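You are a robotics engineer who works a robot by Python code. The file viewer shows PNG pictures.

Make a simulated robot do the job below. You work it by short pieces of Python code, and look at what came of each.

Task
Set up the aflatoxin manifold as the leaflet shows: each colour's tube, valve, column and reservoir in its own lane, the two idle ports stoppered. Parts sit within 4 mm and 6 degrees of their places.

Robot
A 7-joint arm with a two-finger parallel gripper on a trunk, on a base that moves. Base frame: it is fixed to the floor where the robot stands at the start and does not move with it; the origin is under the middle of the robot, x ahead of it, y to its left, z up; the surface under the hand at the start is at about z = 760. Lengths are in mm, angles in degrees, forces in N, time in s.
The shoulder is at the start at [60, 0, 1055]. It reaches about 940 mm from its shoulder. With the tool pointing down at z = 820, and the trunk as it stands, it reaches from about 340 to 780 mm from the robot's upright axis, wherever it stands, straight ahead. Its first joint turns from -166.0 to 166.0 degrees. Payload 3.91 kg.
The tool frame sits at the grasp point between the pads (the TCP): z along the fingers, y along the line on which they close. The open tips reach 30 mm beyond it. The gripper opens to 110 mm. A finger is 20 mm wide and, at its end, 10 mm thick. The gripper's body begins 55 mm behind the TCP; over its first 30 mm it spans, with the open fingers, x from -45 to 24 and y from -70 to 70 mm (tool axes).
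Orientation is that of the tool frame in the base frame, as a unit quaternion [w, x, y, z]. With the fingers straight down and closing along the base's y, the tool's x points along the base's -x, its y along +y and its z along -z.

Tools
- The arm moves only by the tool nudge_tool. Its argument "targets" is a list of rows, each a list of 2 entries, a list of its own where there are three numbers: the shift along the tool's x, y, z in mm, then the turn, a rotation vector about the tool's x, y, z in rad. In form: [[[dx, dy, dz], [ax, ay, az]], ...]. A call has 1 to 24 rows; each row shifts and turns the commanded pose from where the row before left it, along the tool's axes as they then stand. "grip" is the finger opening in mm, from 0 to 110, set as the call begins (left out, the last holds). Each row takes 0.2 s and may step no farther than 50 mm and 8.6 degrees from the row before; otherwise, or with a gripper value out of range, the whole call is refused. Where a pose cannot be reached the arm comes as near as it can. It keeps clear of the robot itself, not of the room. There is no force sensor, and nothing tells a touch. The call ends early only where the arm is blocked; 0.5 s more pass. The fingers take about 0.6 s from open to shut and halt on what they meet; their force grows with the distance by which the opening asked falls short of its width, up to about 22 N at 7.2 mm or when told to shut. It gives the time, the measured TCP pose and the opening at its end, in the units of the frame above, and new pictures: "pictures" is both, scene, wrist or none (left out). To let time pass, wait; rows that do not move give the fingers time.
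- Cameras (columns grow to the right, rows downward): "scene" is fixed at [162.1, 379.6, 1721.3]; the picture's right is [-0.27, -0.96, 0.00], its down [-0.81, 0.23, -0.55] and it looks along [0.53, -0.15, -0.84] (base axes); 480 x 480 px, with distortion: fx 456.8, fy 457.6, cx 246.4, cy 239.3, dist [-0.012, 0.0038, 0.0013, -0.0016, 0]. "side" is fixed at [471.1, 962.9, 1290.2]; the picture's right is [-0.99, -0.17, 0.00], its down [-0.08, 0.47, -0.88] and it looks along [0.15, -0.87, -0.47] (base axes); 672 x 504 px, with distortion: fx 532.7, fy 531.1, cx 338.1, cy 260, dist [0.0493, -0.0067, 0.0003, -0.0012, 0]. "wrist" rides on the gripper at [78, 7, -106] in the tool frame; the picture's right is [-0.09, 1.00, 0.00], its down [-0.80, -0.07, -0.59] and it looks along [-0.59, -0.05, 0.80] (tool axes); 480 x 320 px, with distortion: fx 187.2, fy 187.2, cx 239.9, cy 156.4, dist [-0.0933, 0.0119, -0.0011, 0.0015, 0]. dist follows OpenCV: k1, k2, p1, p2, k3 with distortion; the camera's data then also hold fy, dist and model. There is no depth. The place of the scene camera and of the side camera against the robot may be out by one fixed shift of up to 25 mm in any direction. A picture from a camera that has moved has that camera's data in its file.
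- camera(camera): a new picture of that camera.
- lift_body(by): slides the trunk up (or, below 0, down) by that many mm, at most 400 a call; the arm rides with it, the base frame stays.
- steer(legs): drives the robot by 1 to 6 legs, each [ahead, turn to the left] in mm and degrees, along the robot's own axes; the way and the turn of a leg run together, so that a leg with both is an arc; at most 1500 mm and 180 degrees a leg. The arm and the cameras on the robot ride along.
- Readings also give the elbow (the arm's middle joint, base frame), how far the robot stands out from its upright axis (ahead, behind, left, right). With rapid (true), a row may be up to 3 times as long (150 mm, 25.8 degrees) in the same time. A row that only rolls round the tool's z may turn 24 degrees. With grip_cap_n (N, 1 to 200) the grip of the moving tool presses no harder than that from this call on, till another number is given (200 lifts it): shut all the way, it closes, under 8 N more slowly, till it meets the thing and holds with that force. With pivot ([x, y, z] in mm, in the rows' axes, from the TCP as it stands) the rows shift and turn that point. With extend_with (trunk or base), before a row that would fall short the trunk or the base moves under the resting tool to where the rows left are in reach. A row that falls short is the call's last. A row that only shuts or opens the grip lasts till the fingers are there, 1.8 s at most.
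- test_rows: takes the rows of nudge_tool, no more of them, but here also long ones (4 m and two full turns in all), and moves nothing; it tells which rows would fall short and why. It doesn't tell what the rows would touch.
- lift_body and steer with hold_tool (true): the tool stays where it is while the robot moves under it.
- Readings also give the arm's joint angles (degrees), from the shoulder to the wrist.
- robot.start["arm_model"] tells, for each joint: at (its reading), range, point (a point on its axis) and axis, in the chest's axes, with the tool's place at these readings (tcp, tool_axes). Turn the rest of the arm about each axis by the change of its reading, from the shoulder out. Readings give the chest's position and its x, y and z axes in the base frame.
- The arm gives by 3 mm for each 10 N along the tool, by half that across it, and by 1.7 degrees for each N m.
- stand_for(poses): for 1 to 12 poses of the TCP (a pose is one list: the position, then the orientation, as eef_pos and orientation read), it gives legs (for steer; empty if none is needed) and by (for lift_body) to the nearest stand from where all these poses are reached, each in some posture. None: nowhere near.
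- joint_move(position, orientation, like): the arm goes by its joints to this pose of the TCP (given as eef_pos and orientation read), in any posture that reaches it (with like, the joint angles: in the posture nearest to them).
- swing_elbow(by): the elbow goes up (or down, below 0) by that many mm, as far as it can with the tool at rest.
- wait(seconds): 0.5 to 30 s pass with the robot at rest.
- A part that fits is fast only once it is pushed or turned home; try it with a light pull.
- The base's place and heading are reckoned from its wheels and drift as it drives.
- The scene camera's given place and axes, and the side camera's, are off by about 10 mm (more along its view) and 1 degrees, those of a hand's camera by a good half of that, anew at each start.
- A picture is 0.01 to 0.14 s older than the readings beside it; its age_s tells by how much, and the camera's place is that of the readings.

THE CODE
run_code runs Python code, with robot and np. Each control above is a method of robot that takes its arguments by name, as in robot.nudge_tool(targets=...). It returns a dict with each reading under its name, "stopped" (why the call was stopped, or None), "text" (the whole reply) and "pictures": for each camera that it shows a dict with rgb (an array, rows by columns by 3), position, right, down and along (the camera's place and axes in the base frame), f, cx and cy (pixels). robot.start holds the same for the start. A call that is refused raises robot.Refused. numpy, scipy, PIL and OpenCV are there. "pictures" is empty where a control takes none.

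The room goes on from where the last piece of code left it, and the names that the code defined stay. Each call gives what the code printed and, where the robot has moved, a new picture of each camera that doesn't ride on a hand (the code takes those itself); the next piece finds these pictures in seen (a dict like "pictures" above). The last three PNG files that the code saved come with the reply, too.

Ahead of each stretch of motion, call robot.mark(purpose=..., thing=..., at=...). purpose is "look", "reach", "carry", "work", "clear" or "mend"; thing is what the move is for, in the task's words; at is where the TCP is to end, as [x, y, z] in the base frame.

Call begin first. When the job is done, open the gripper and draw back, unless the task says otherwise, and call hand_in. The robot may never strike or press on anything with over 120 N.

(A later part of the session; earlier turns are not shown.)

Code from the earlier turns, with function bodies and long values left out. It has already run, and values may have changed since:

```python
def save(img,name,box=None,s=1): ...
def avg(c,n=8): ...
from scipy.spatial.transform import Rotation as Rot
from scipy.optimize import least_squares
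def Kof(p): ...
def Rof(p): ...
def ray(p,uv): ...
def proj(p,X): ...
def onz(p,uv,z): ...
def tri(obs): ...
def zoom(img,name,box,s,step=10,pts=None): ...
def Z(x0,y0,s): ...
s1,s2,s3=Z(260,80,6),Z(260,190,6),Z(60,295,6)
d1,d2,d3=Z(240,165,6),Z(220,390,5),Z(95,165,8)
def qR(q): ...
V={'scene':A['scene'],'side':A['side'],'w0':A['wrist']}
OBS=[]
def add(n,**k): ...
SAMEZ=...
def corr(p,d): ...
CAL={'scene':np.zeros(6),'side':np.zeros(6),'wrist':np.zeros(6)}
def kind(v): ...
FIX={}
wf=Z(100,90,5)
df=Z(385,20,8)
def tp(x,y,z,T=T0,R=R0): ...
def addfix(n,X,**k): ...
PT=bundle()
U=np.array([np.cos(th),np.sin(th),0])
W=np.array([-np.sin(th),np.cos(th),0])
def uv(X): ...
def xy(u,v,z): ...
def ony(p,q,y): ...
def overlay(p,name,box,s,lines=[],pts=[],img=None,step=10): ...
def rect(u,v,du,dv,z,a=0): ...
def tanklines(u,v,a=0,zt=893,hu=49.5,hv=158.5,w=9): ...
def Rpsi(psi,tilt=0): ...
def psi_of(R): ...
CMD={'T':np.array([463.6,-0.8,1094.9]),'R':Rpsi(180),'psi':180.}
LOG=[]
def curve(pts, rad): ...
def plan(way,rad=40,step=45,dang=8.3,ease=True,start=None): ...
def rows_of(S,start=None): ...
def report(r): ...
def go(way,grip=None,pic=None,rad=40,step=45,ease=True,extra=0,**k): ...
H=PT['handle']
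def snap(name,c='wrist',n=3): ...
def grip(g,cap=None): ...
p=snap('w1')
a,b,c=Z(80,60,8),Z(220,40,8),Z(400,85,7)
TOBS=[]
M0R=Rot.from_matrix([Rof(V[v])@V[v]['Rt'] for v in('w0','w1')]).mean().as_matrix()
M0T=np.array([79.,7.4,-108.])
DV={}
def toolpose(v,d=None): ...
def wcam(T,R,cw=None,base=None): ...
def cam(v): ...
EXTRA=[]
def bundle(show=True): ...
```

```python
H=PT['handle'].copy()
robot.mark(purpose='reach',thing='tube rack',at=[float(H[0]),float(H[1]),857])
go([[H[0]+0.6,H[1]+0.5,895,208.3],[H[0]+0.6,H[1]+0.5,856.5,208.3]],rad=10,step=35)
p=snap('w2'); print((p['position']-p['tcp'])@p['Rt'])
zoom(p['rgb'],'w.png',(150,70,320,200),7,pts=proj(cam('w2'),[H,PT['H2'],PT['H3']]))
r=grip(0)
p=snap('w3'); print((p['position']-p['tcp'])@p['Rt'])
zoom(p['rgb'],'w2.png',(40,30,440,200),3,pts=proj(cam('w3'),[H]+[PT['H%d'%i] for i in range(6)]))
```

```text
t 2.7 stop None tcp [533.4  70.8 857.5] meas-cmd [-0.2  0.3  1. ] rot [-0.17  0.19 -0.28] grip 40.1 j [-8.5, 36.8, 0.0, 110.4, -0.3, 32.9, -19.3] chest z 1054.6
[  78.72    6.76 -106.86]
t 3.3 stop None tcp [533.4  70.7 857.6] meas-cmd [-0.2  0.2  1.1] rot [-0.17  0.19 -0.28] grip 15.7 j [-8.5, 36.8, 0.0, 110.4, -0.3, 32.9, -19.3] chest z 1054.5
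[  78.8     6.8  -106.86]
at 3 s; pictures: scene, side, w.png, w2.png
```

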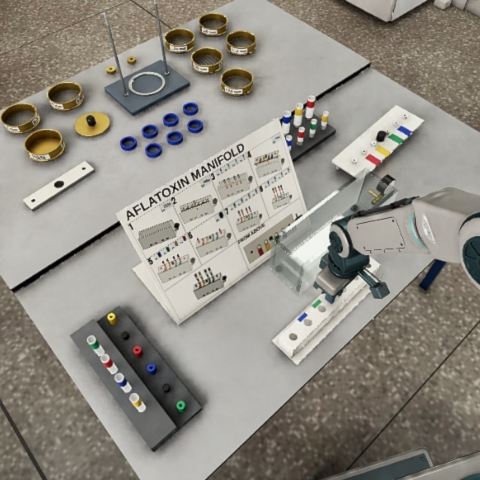

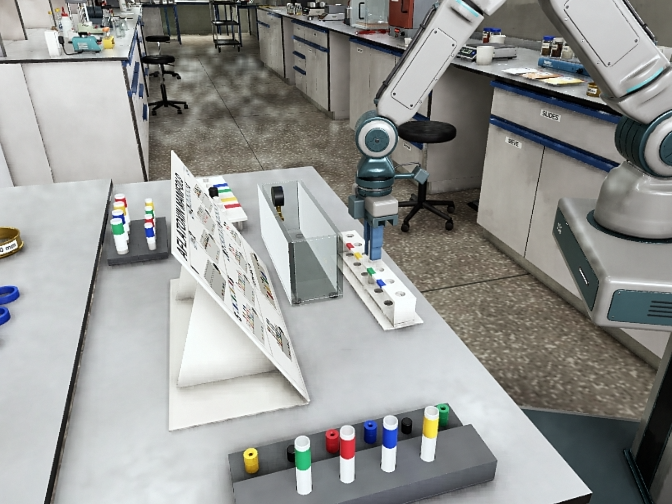

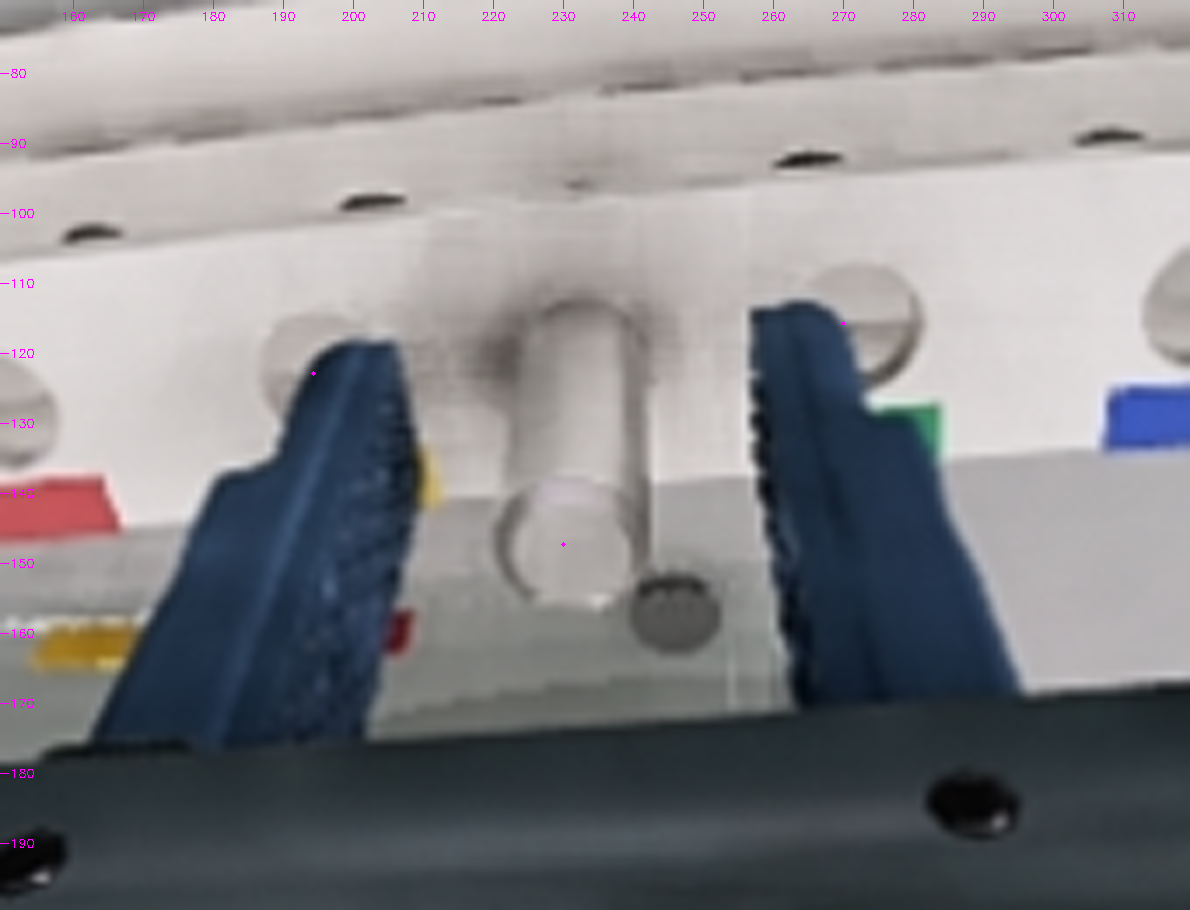

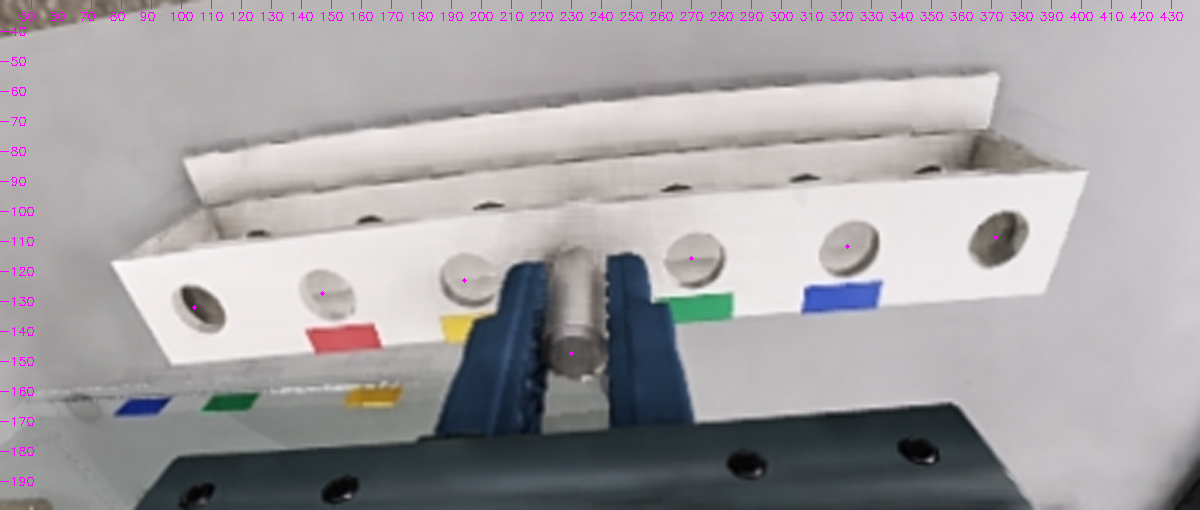

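```python
CMD['T']+=np.array([-0.3,0.1,1.0])
TKuv=np.mean([uv(PT[n]) for n in('ft_fl','ft_nl','ft_nr','ft_fr')],0); print(TKuv)
TK=xy(TKuv[0],TKuv[1]-0.3,0)
robot.mark(purpose='carry',thing='tube rack',at=[float(TK[0]),float(TK[1]),871])
T=CMD['T'].copy()
go([[T[0],T[1],1012,208.3]])
p=snap('w4'); print((p['position']-p['tcp'])@p['Rt'])
go([[TK[0],TK[1],1007,26.3]])
p=snap('w5'); print((p['position']-p['tcp'])@p['Rt'])
zoom(V['w4']['rgb'],'w.png',(40,30,440,200),3)
overlay(cam('w5'),'w2.png',(20,20,460,220),3,tanklines(TKuv[0],TKuv[1]-0.3,zt=891),step=20)
snap('side5','side');snap('scene5','scene')
overlay(cam('side5'),'d.png',(220,90,380,320),5,tanklines(TKuv[0],TKuv[1]-0.3,zt=891))
```

```text
[ 626.91 -303.52  760.44]
t 4.7 stop None tcp [ 534.6   72.1 1012.9] meas-cmd [1.3 1.5 0.9] rot [-0.17  0.19 -0.28] grip 15.8 j [-8.3, 21.7, 0.4, 104.6, -0.4, 53.9, -19.1] chest z 1054.5
[  78.82    6.13 -107.26]
t 9.8 stop None tcp [ 697.2    5.7 1006.1] meas-cmd [ 0.6  0.3 -0.9] rot [-0.11 -0.03 -0.06] grip 15.8 j [-19.0, 49.5, -36.4, 65.2, 28.0, 73.6, 138.6] chest z 1054.5
[  77.27    7.1  -108.12]
at 10 s; pictures: scene, side, w.png, w2.png, d.png
```

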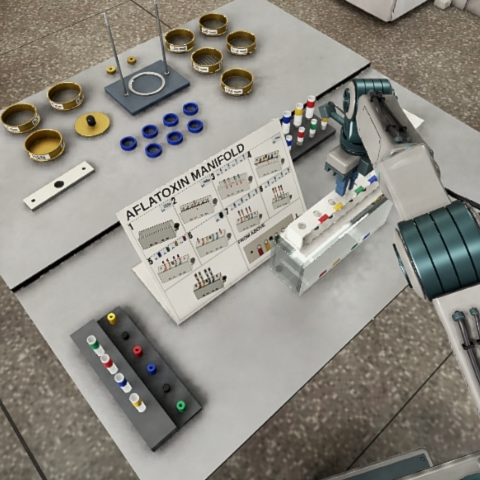

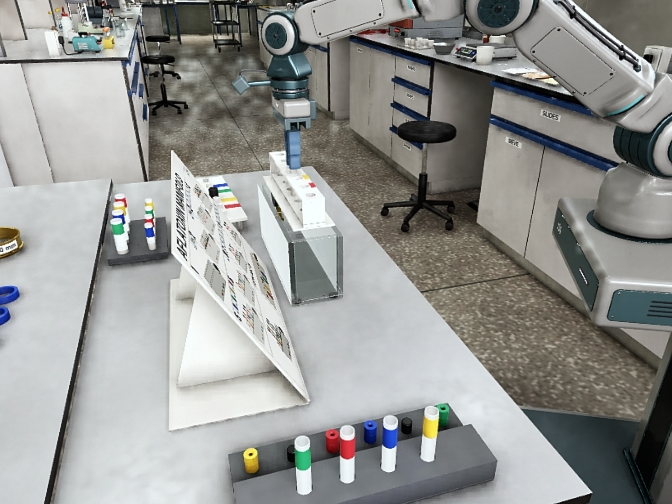

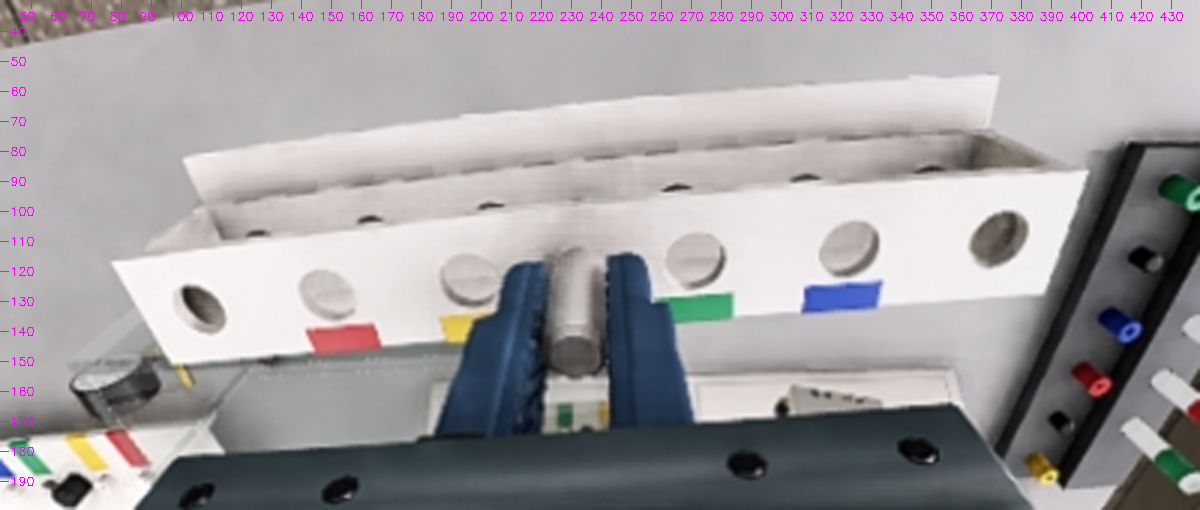

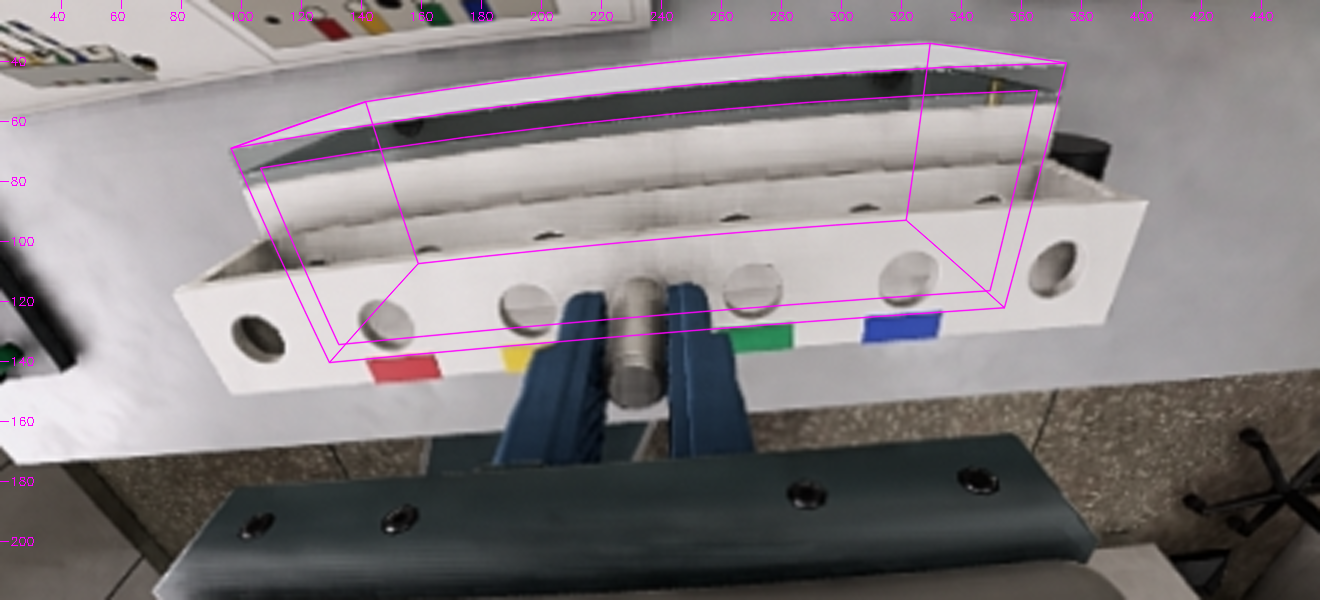

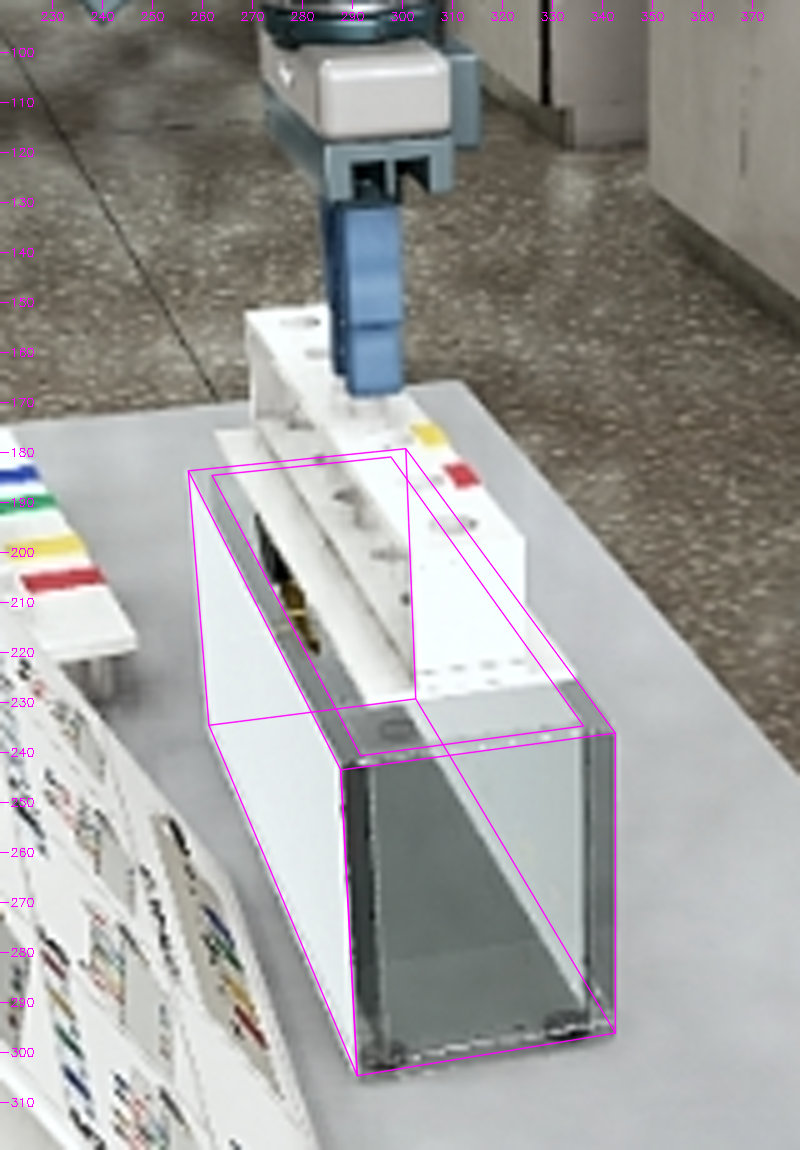

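```python
zoom(V['w5']['rgb'],'w.png',(85,50,155,100),14)
zoom(V['w5']['rgb'],'w2.png',(310,25,390,80),14)
p=cam('w5'); T5,R5=toolpose('w5'); T3,R3=toolpose('w3')
for q in [(100.8,82.3),(372.3,54.3)]:
    X=onz(cam('w3'),q,762); t=(X-T3)@R3; print('tool',t,'now',uv(T5+R5@t))
for q in [(96.5,69.5),(374.8,40.5)]: print(uv(onz(p,q,891)))
sd5=cam('side5'); dz=Z(220,90,5)
for q in [dz(368,704),dz(578,679),dz(215,431)]: print('side rack',uv(onz(sd5,q,910)))
for q in [dz(343,768),dz(615,732),dz(365,757),dz(583,728)]: print('side rim',uv(onz(sd5,q,891)))
zoom(V['scene5']['rgb'],'s.png',(262,160,408,302),8)
```

```text
tool [  36.21 -146.17   95.9 ] now [ 663.88 -157.85  909.9 ]
tool [ 37.96 146.31  95.62] now [ 665.31 -450.34  910.74]
[ 675.63 -145.11  891.  ]
[ 676.27 -462.39  891.  ]
side rack [ 663.71 -154.62  910.  ]
side rack [ 588.54 -153.02  910.  ]
side rack [ 663.98 -456.16  910.  ]
side rim [ 675.28 -146.18  891.  ]
side rim [ 577.19 -145.74  891.  ]
side rim [ 666.13 -152.43  891.  ]
side rim [ 587.03 -152.34  891.  ]
at 10 s; pictures: w.png, w2.png, s.png
```

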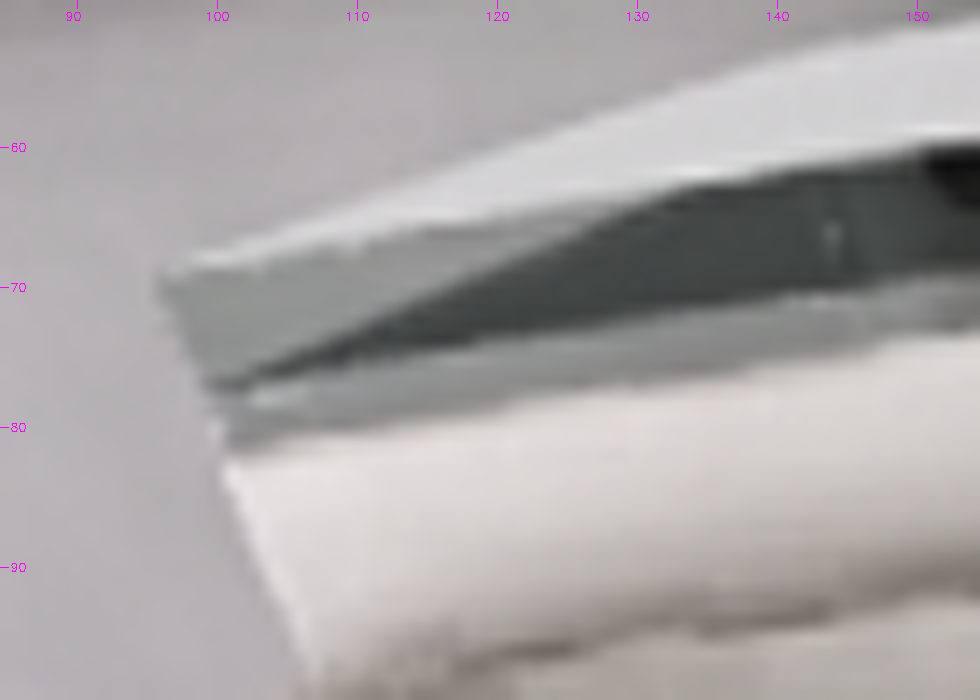

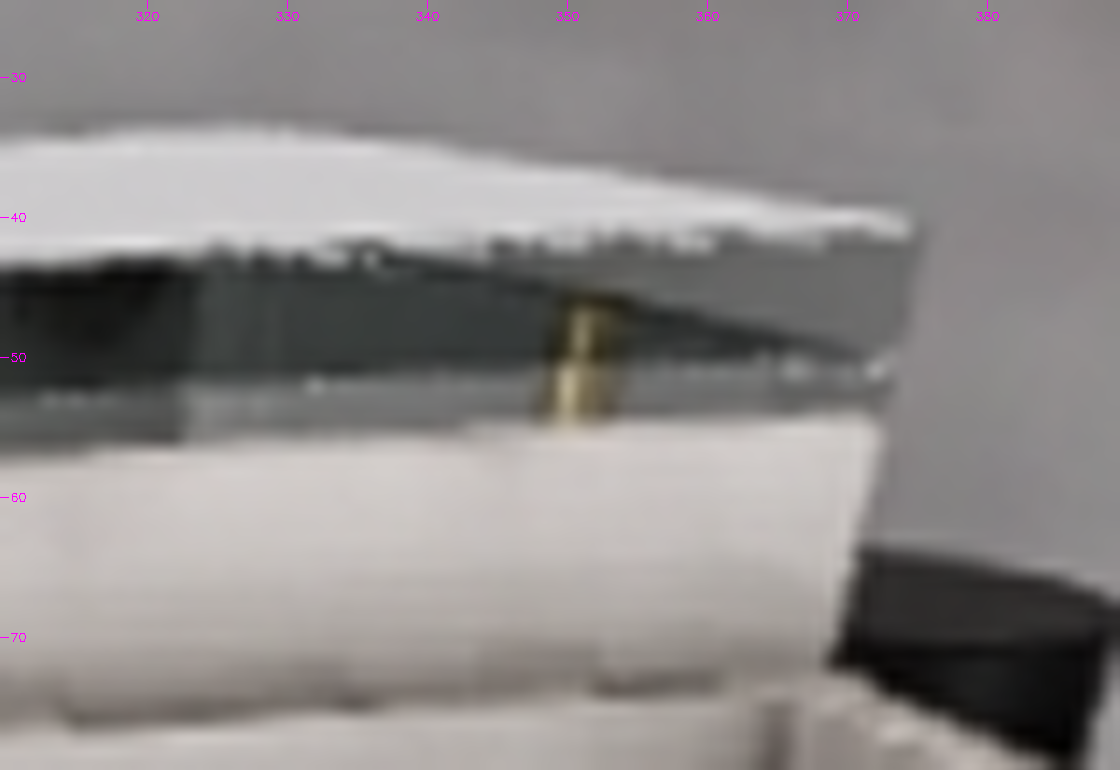

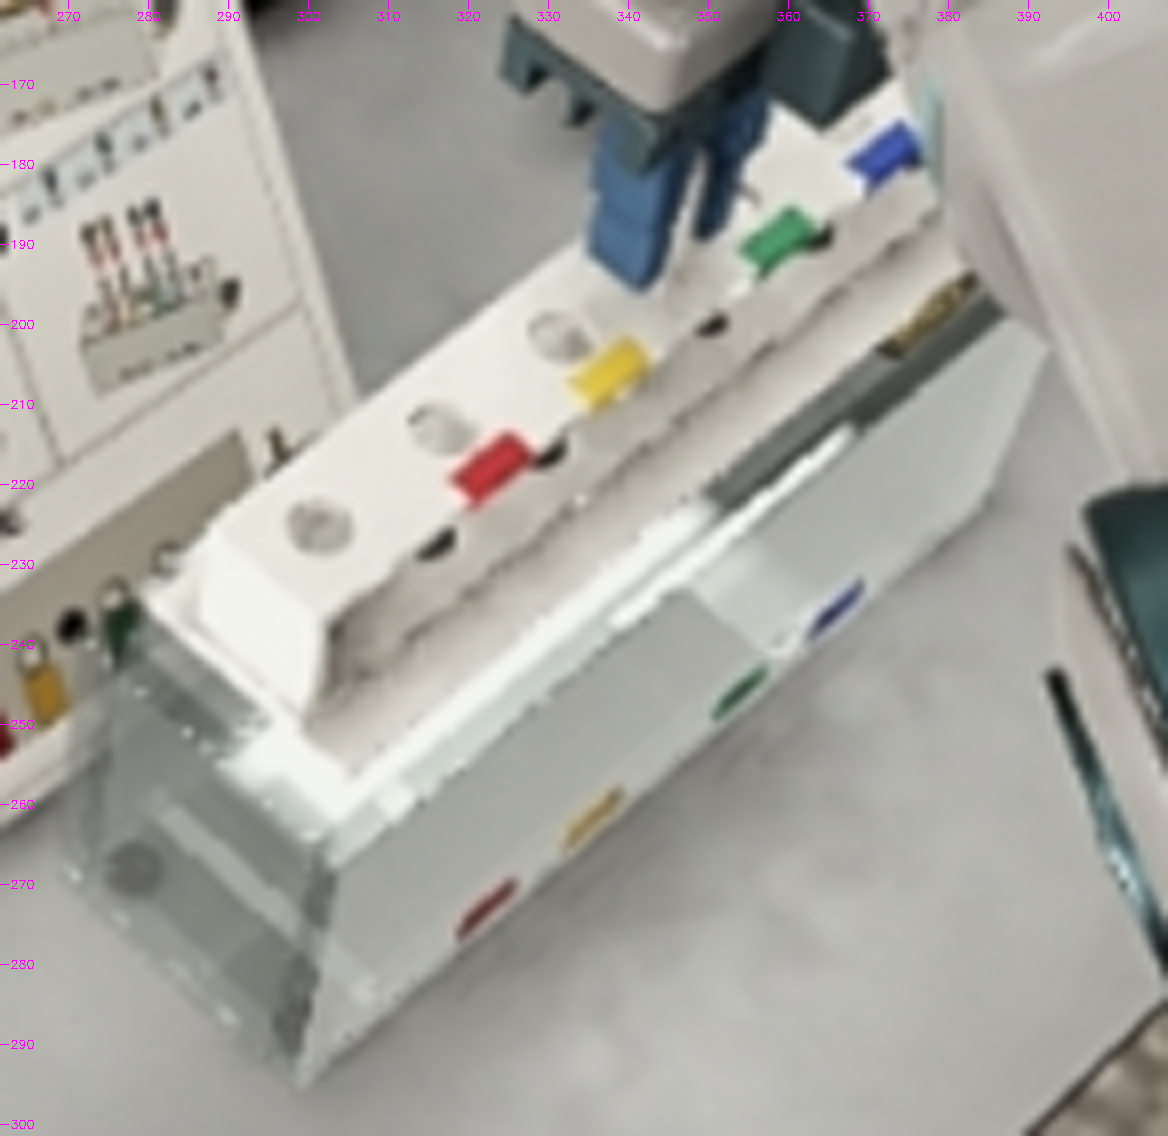

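```python
def onv(p,q,v):
    d=ray(p,q); return p['position']+d*(v-p['position']@W)/(d@W)
def onu(p,q,u):
    d=ray(p,q); return p['position']+d*(u-p['position']@U)/(d@U)
sd=cam('side')
for q in [d1(618,795),d1(312,848),d1(600,777),d1(400,809),d1(480,796)]: print(uv(onv(sd,q,-145.5)),uv(onv(sd,q,-150)))
robot.mark(purpose='carry',thing='tube rack',at=[float(TK[0]),float(TK[1]),870])
go([[TK[0],TK[1],980,26.2]],step=12,ease=False) if False else None
S=np.array([[TK[0],TK[1],z,26.2] for z in [999,990,981,968,948,925,903,887,878,874]])
def run(S,grip=None,**k):
    if grip is not None: k['grip']=grip
    S=np.array(S,float)
    r=robot.nudge_tool(targets=rows_of(S),**k)
    CMD['T']=S[-1,:3].copy();CMD['psi']=S[-1,3]
    LOG.append((dict(CMD),{a:b for a,b in r.items() if a!='pictures'})); report(r)
    if r['stopped']: print(r['text']); raise RuntimeError('stopped')
    return r
run(S)
p=snap('w6');snap('side6','side');snap('scene6','scene')
overlay(cam('w6'),'w2.png',(20,0,460,220),3,step=20)
overlay(cam('side6'),'d.png',(250,150,370,320),6)
```

```text
[ 577.29 -145.5   763.7 ] [ 575.88 -150.    760.76]
[ 675.31 -145.5   762.92] [ 674.43 -150.    759.98]
[ 583.18 -145.5   771.41] [ 581.8  -150.    768.52]
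[ 647.36 -145.5   771.72] [ 646.34 -150.    768.83]
[ 621.96 -145.5   771.66] [ 620.79 -150.    768.77]
t 12.1 stop None tcp [696.8   5.9 874.3] meas-cmd [0.2 0.5 0.3] rot [-0.11 -0.03  0.15] grip 15.8 j [-18.9, 58.4, -34.1, 71.4, 33.5, 59.9, 134.7] chest z 1054.6
at 12 s; pictures: scene, side, w2.png, d.png
```

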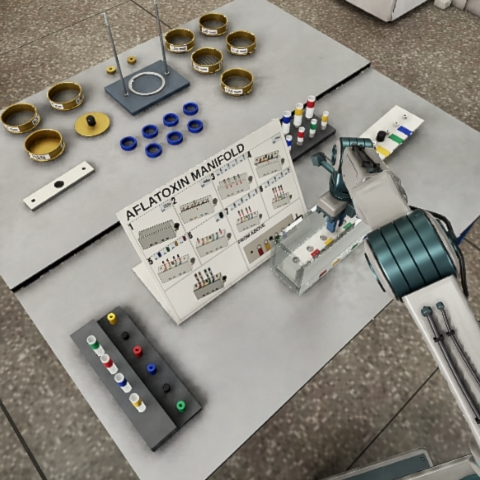

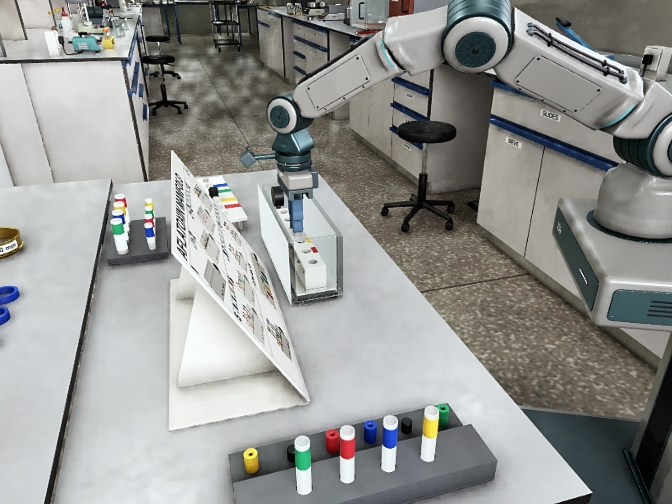

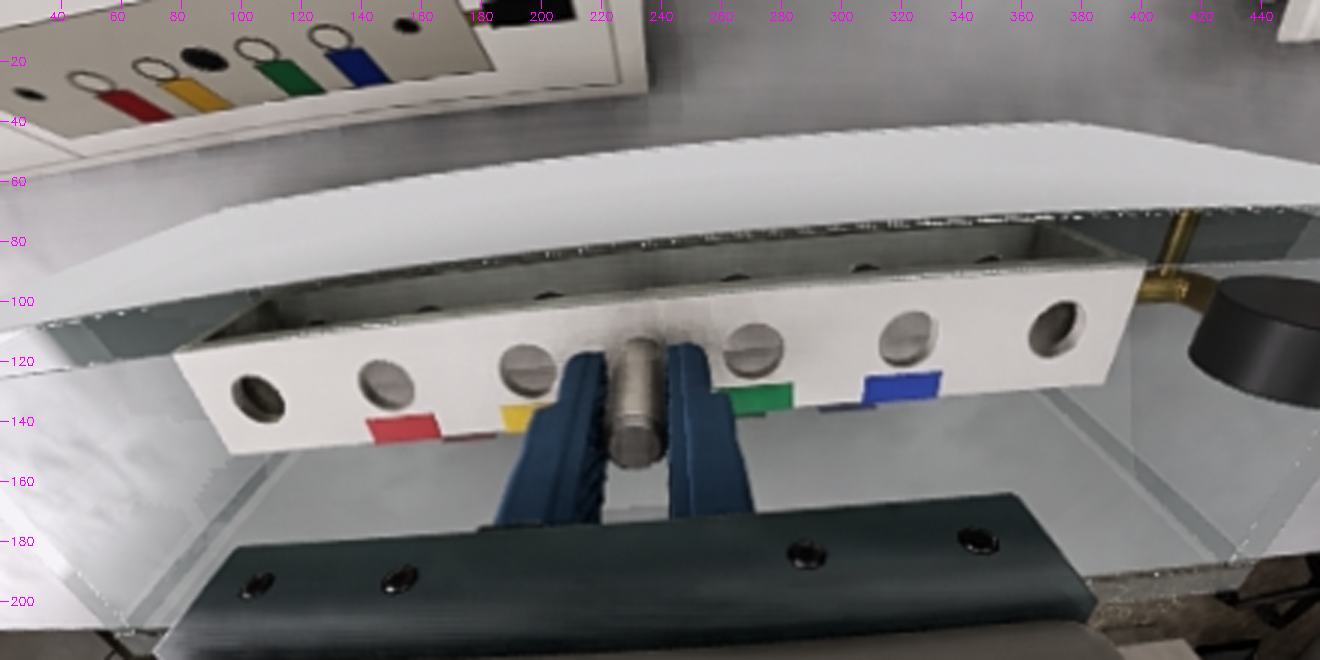

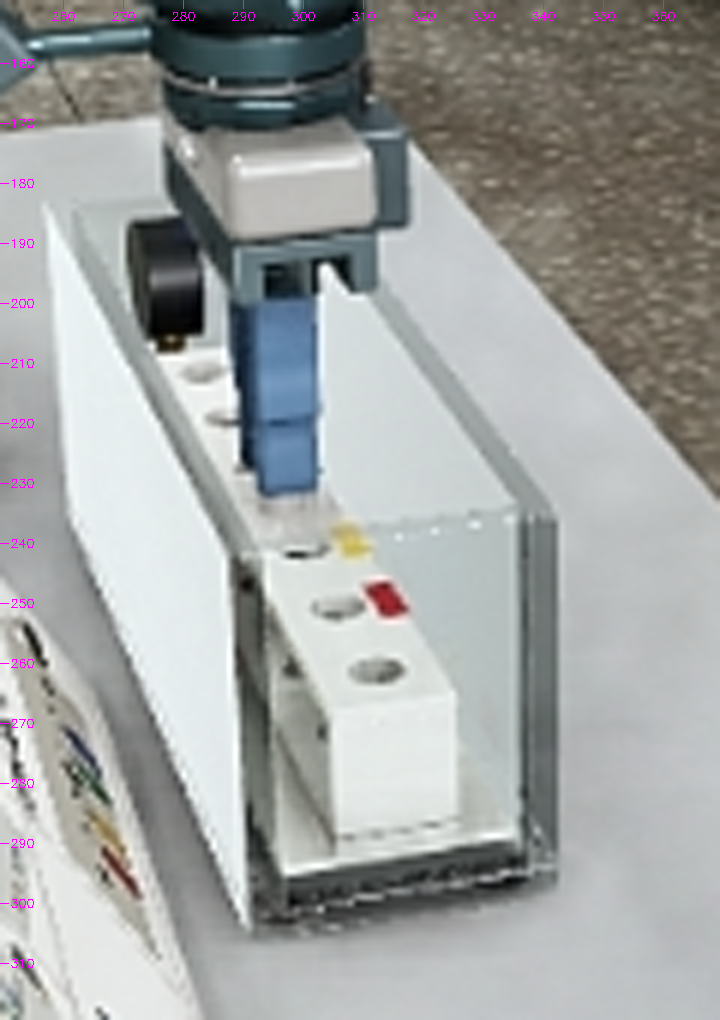

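```python
run([[TK[0],TK[1],z,26.2] for z in [870,867.5]])
p=snap('w7')
robot.mark(purpose='clear',thing='tube rack',at=[370,110,1040])
grip(34)
p=snap('w8');snap('side8','side');snap('scene8','scene')
zoom(V['w7']['rgb'],'w.png',(60,60,420,180),4,step=20)
zoom(V['w8']['rgb'],'w2.png',(60,60,420,180),4,step=20)
overlay(cam('side8'),'d.png',(250,150,370,320),6)
```

```text
t 12.7 stop None tcp [695.8   5.3 870.5] meas-cmd [-0.8 -0.1  3. ] rot [ 0.14 -0.09  0.15] grip 15.8 j [-18.7, 58.8, -33.9, 71.3, 33.7, 59.6, 134.6] chest z 1054.8
t 13.4 stop None tcp [696.6   6.  867.1] meas-cmd [-0.   0.6 -0.4] rot [ 0.14 -0.09  0.15] grip 33.9 j [-18.7, 59.0, -33.8, 71.4, 33.8, 59.2, 134.5] chest z 1054.6
at 13 s; pictures: scene, side, w.png, w2.png, d.png
```

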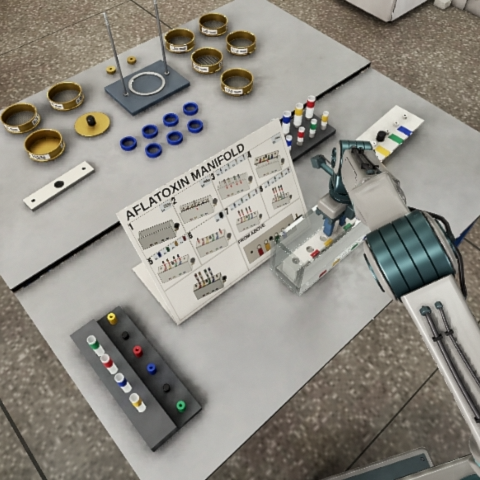

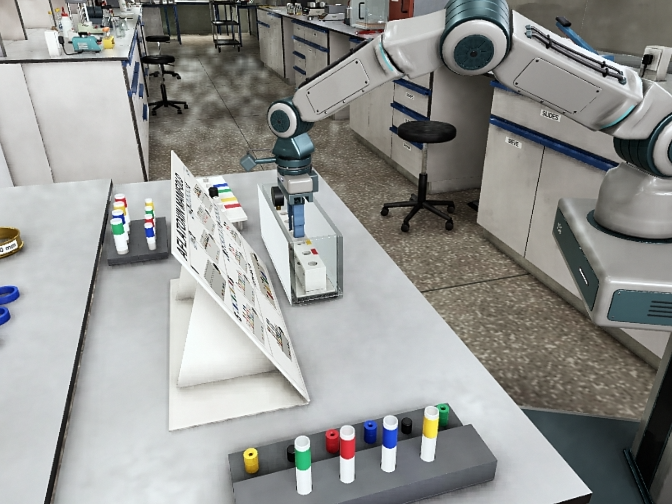

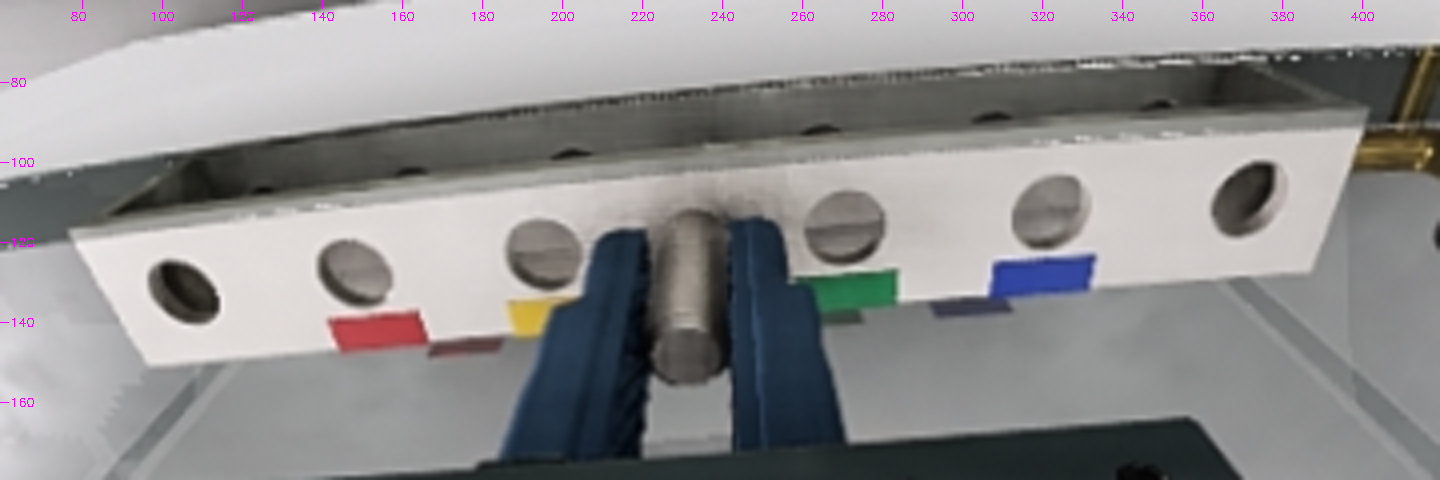

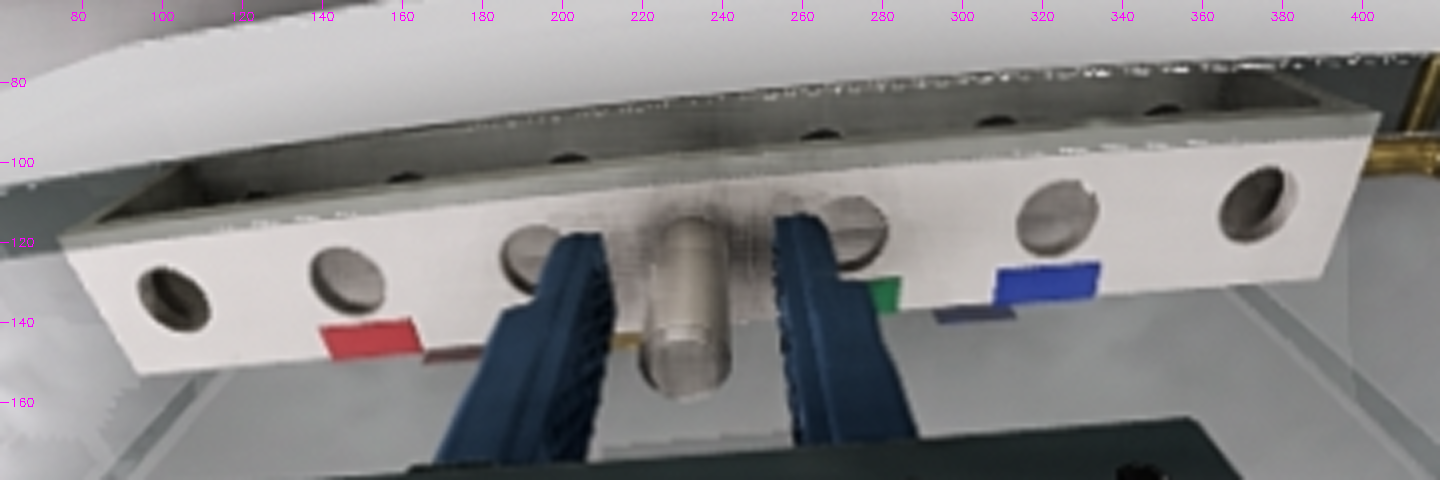

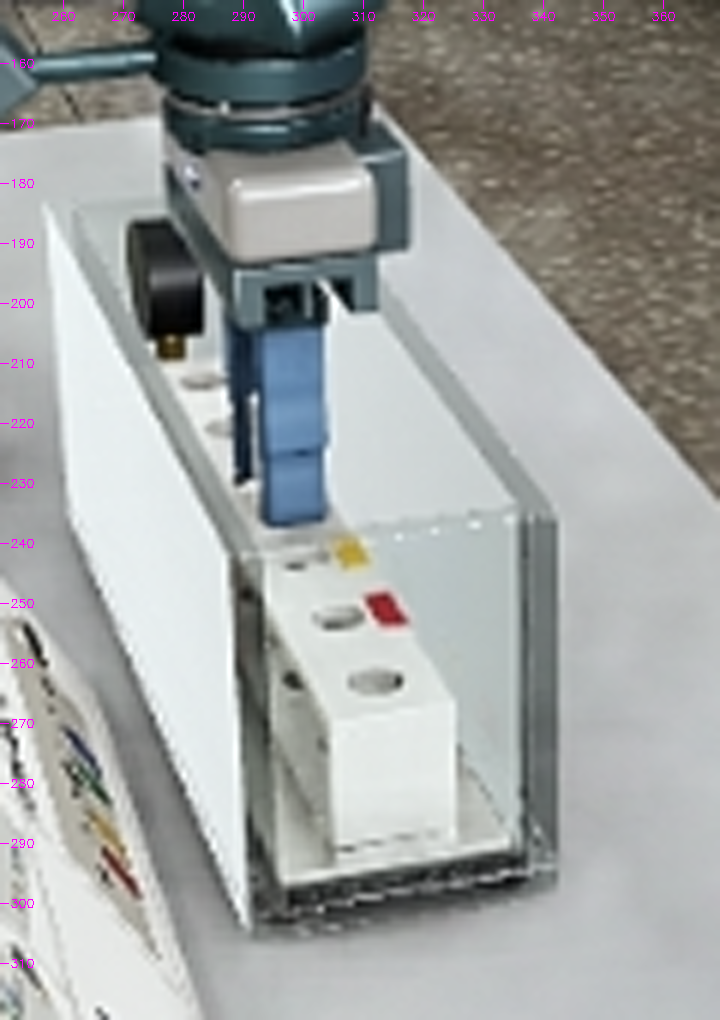

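```python
def arc_end(legs):
    p=np.zeros(2);h=0;tr=[]
    for s,a in legs:
        for i in range(100):
            h+=np.radians(a)/200;p=p+s/100*np.array([np.cos(h),np.sin(h)]);h+=np.radians(a)/200;tr.append((*p,h))
    return p,np.degrees(h),np.array(tr)
goal=xy(262,-295,0)[:2]
s=least_squares(lambda x:arc_end([(x[0],-57),(x[1],83.3)])[0]-goal,[200,200]).x; legs=[[round(s[0]),-57],[round(s[1]),83.3]]
p,h,tr=arc_end(legs); print(legs,p,h)
for nm,(fx,fy) in {'chest':(175,170),'base':(250,258),'hand':(370,110),'handcam':(440,220)}.items():
    print(nm,max(((t[0]+np.cos(t[2])*fx-np.sin(t[2])*k*fy)*U[0]+(t[1]+np.sin(t[2])*fx+np.cos(t[2])*k*fy)*U[1]) for t in tr for k in((1,-1) if nm in('chest','base') else (1,))))
robot.mark(purpose='clear',thing='tube rack',at=[370,60,1000])
go([[TK[0],TK[1],975,26.2],[370,60,1000,90]],rad=35)
r=robot.lift_body(by=40); print(r['text'])
```

```text
[[212, -57], [212, 83.3]] [ 365.63 -148.34] 26.29999999999989
chest 438.7098520894979
base 536.0661538529555
hand 632.0509472508742
handcam 708.2489268689071
t 15.9 stop None tcp [ 370.2   60.8 1000.6] meas-cmd [0.2 0.8 0.6] rot [ 0.08 -0.4   0.08] grip 33.9 j [-41.5, 1.5, -30.6, 135.3, 1.2, 43.1, 100.1] chest z 1054.6
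time: 17.0
eef_pos: [370.4, 61.7, 1040.5]
orientation: [0.0, 0.708, 0.706, 0.001]
grip_width: 33.9
joint angles: [-42.7, 1.8, -32.0, 135.1, 1.5, 43.3, 99.9]
elbow: [108.0, 15.7, 1474.6]
trunk travel left (down, up): [-540.0, 70.0]
robot x, y, heading: [2.2, 0.3, -0.2]
stands out: [426.0, 250.0, 258.0, 258.0]
chest position: [0.3, -0.3, 1094.2]
chest axes: [[1.0, 0.0, 0.0], [0.0, 1.0, -0.0001], [0.0, 0.0001, 1.0]]
at 17 s; pictures: scene, side
```

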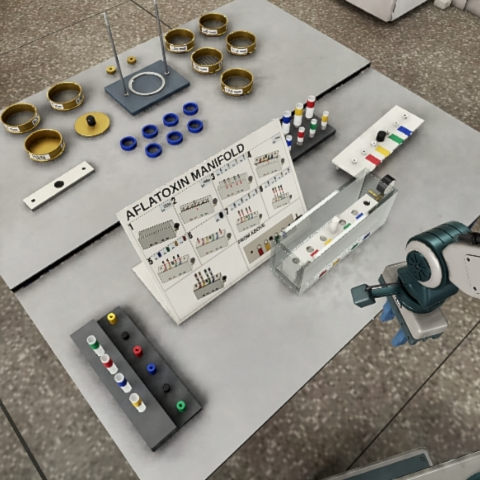

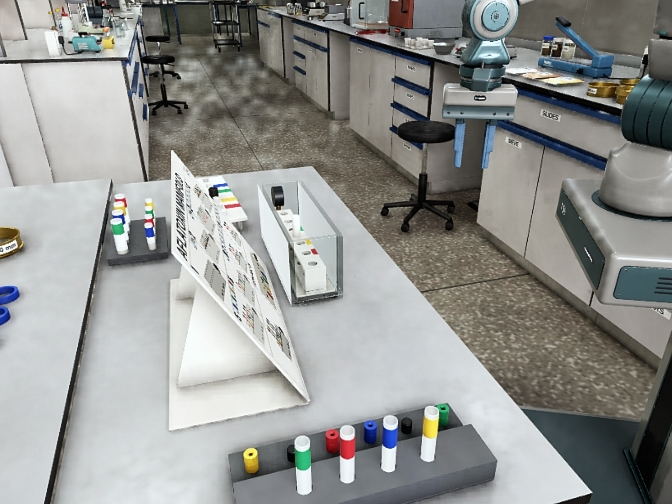

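```python
CMD['T']+=np.array([0,0,40.]); LOG.append((dict(CMD),{a:b for a,b in r.items() if a!='pictures'}))
snap('w9');snap('side9','side');snap('scene9','scene')
print('leg',uv(onz(cam('scene'),(424,287),0)))
robot.mark(purpose='reach',thing='red tube',at=[float(x) for x in xy(632,-235,1040)])
r=robot.steer(legs=legs); print(r['text'])
LOG.append((dict(CMD),{a:b for a,b in r.items() if a!='pictures'}))
p=snap('wa0');snap('sidea0','side');snap('scenea0','scene')
overlay(cam('wa0'),'w.png',(0,0,480,200),3,tanklines(TKuv[0],TKuv[1]-0.3,zt=891),pts=list(PT.values()),step=20)
overlay(cam('w9'),'w2.png',(0,0,480,200),3,tanklines(TKuv[0],TKuv[1]-0.3,zt=891),step=20)
```

```text
leg [ 472.45 -908.42    0.  ]
time: 23.6
eef_pos: [664.5, 67.9, 1041.0]
orientation: [0.0, 0.529, 0.849, 0.001]
grip_width: 33.9
joint angles: [-42.6, 1.8, -31.9, 135.0, 1.5, 43.3, 99.9]
elbow: [450.4, -91.3, 1473.8]
trunk travel left (down, up): [-540.0, 70.0]
robot x, y, heading: [361.3, -151.4, 26.2]
stands out: [426.0, 258.0, 258.0, 258.0]
chest position: [360.3, -151.4, 1096.4]
chest axes: [[0.8964, 0.4432, 0.0003], [-0.4432, 0.8964, -0.0001], [-0.0003, 0.0, 1.0]]
at 24 s; pictures: scene, side, w.png, w2.png
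```

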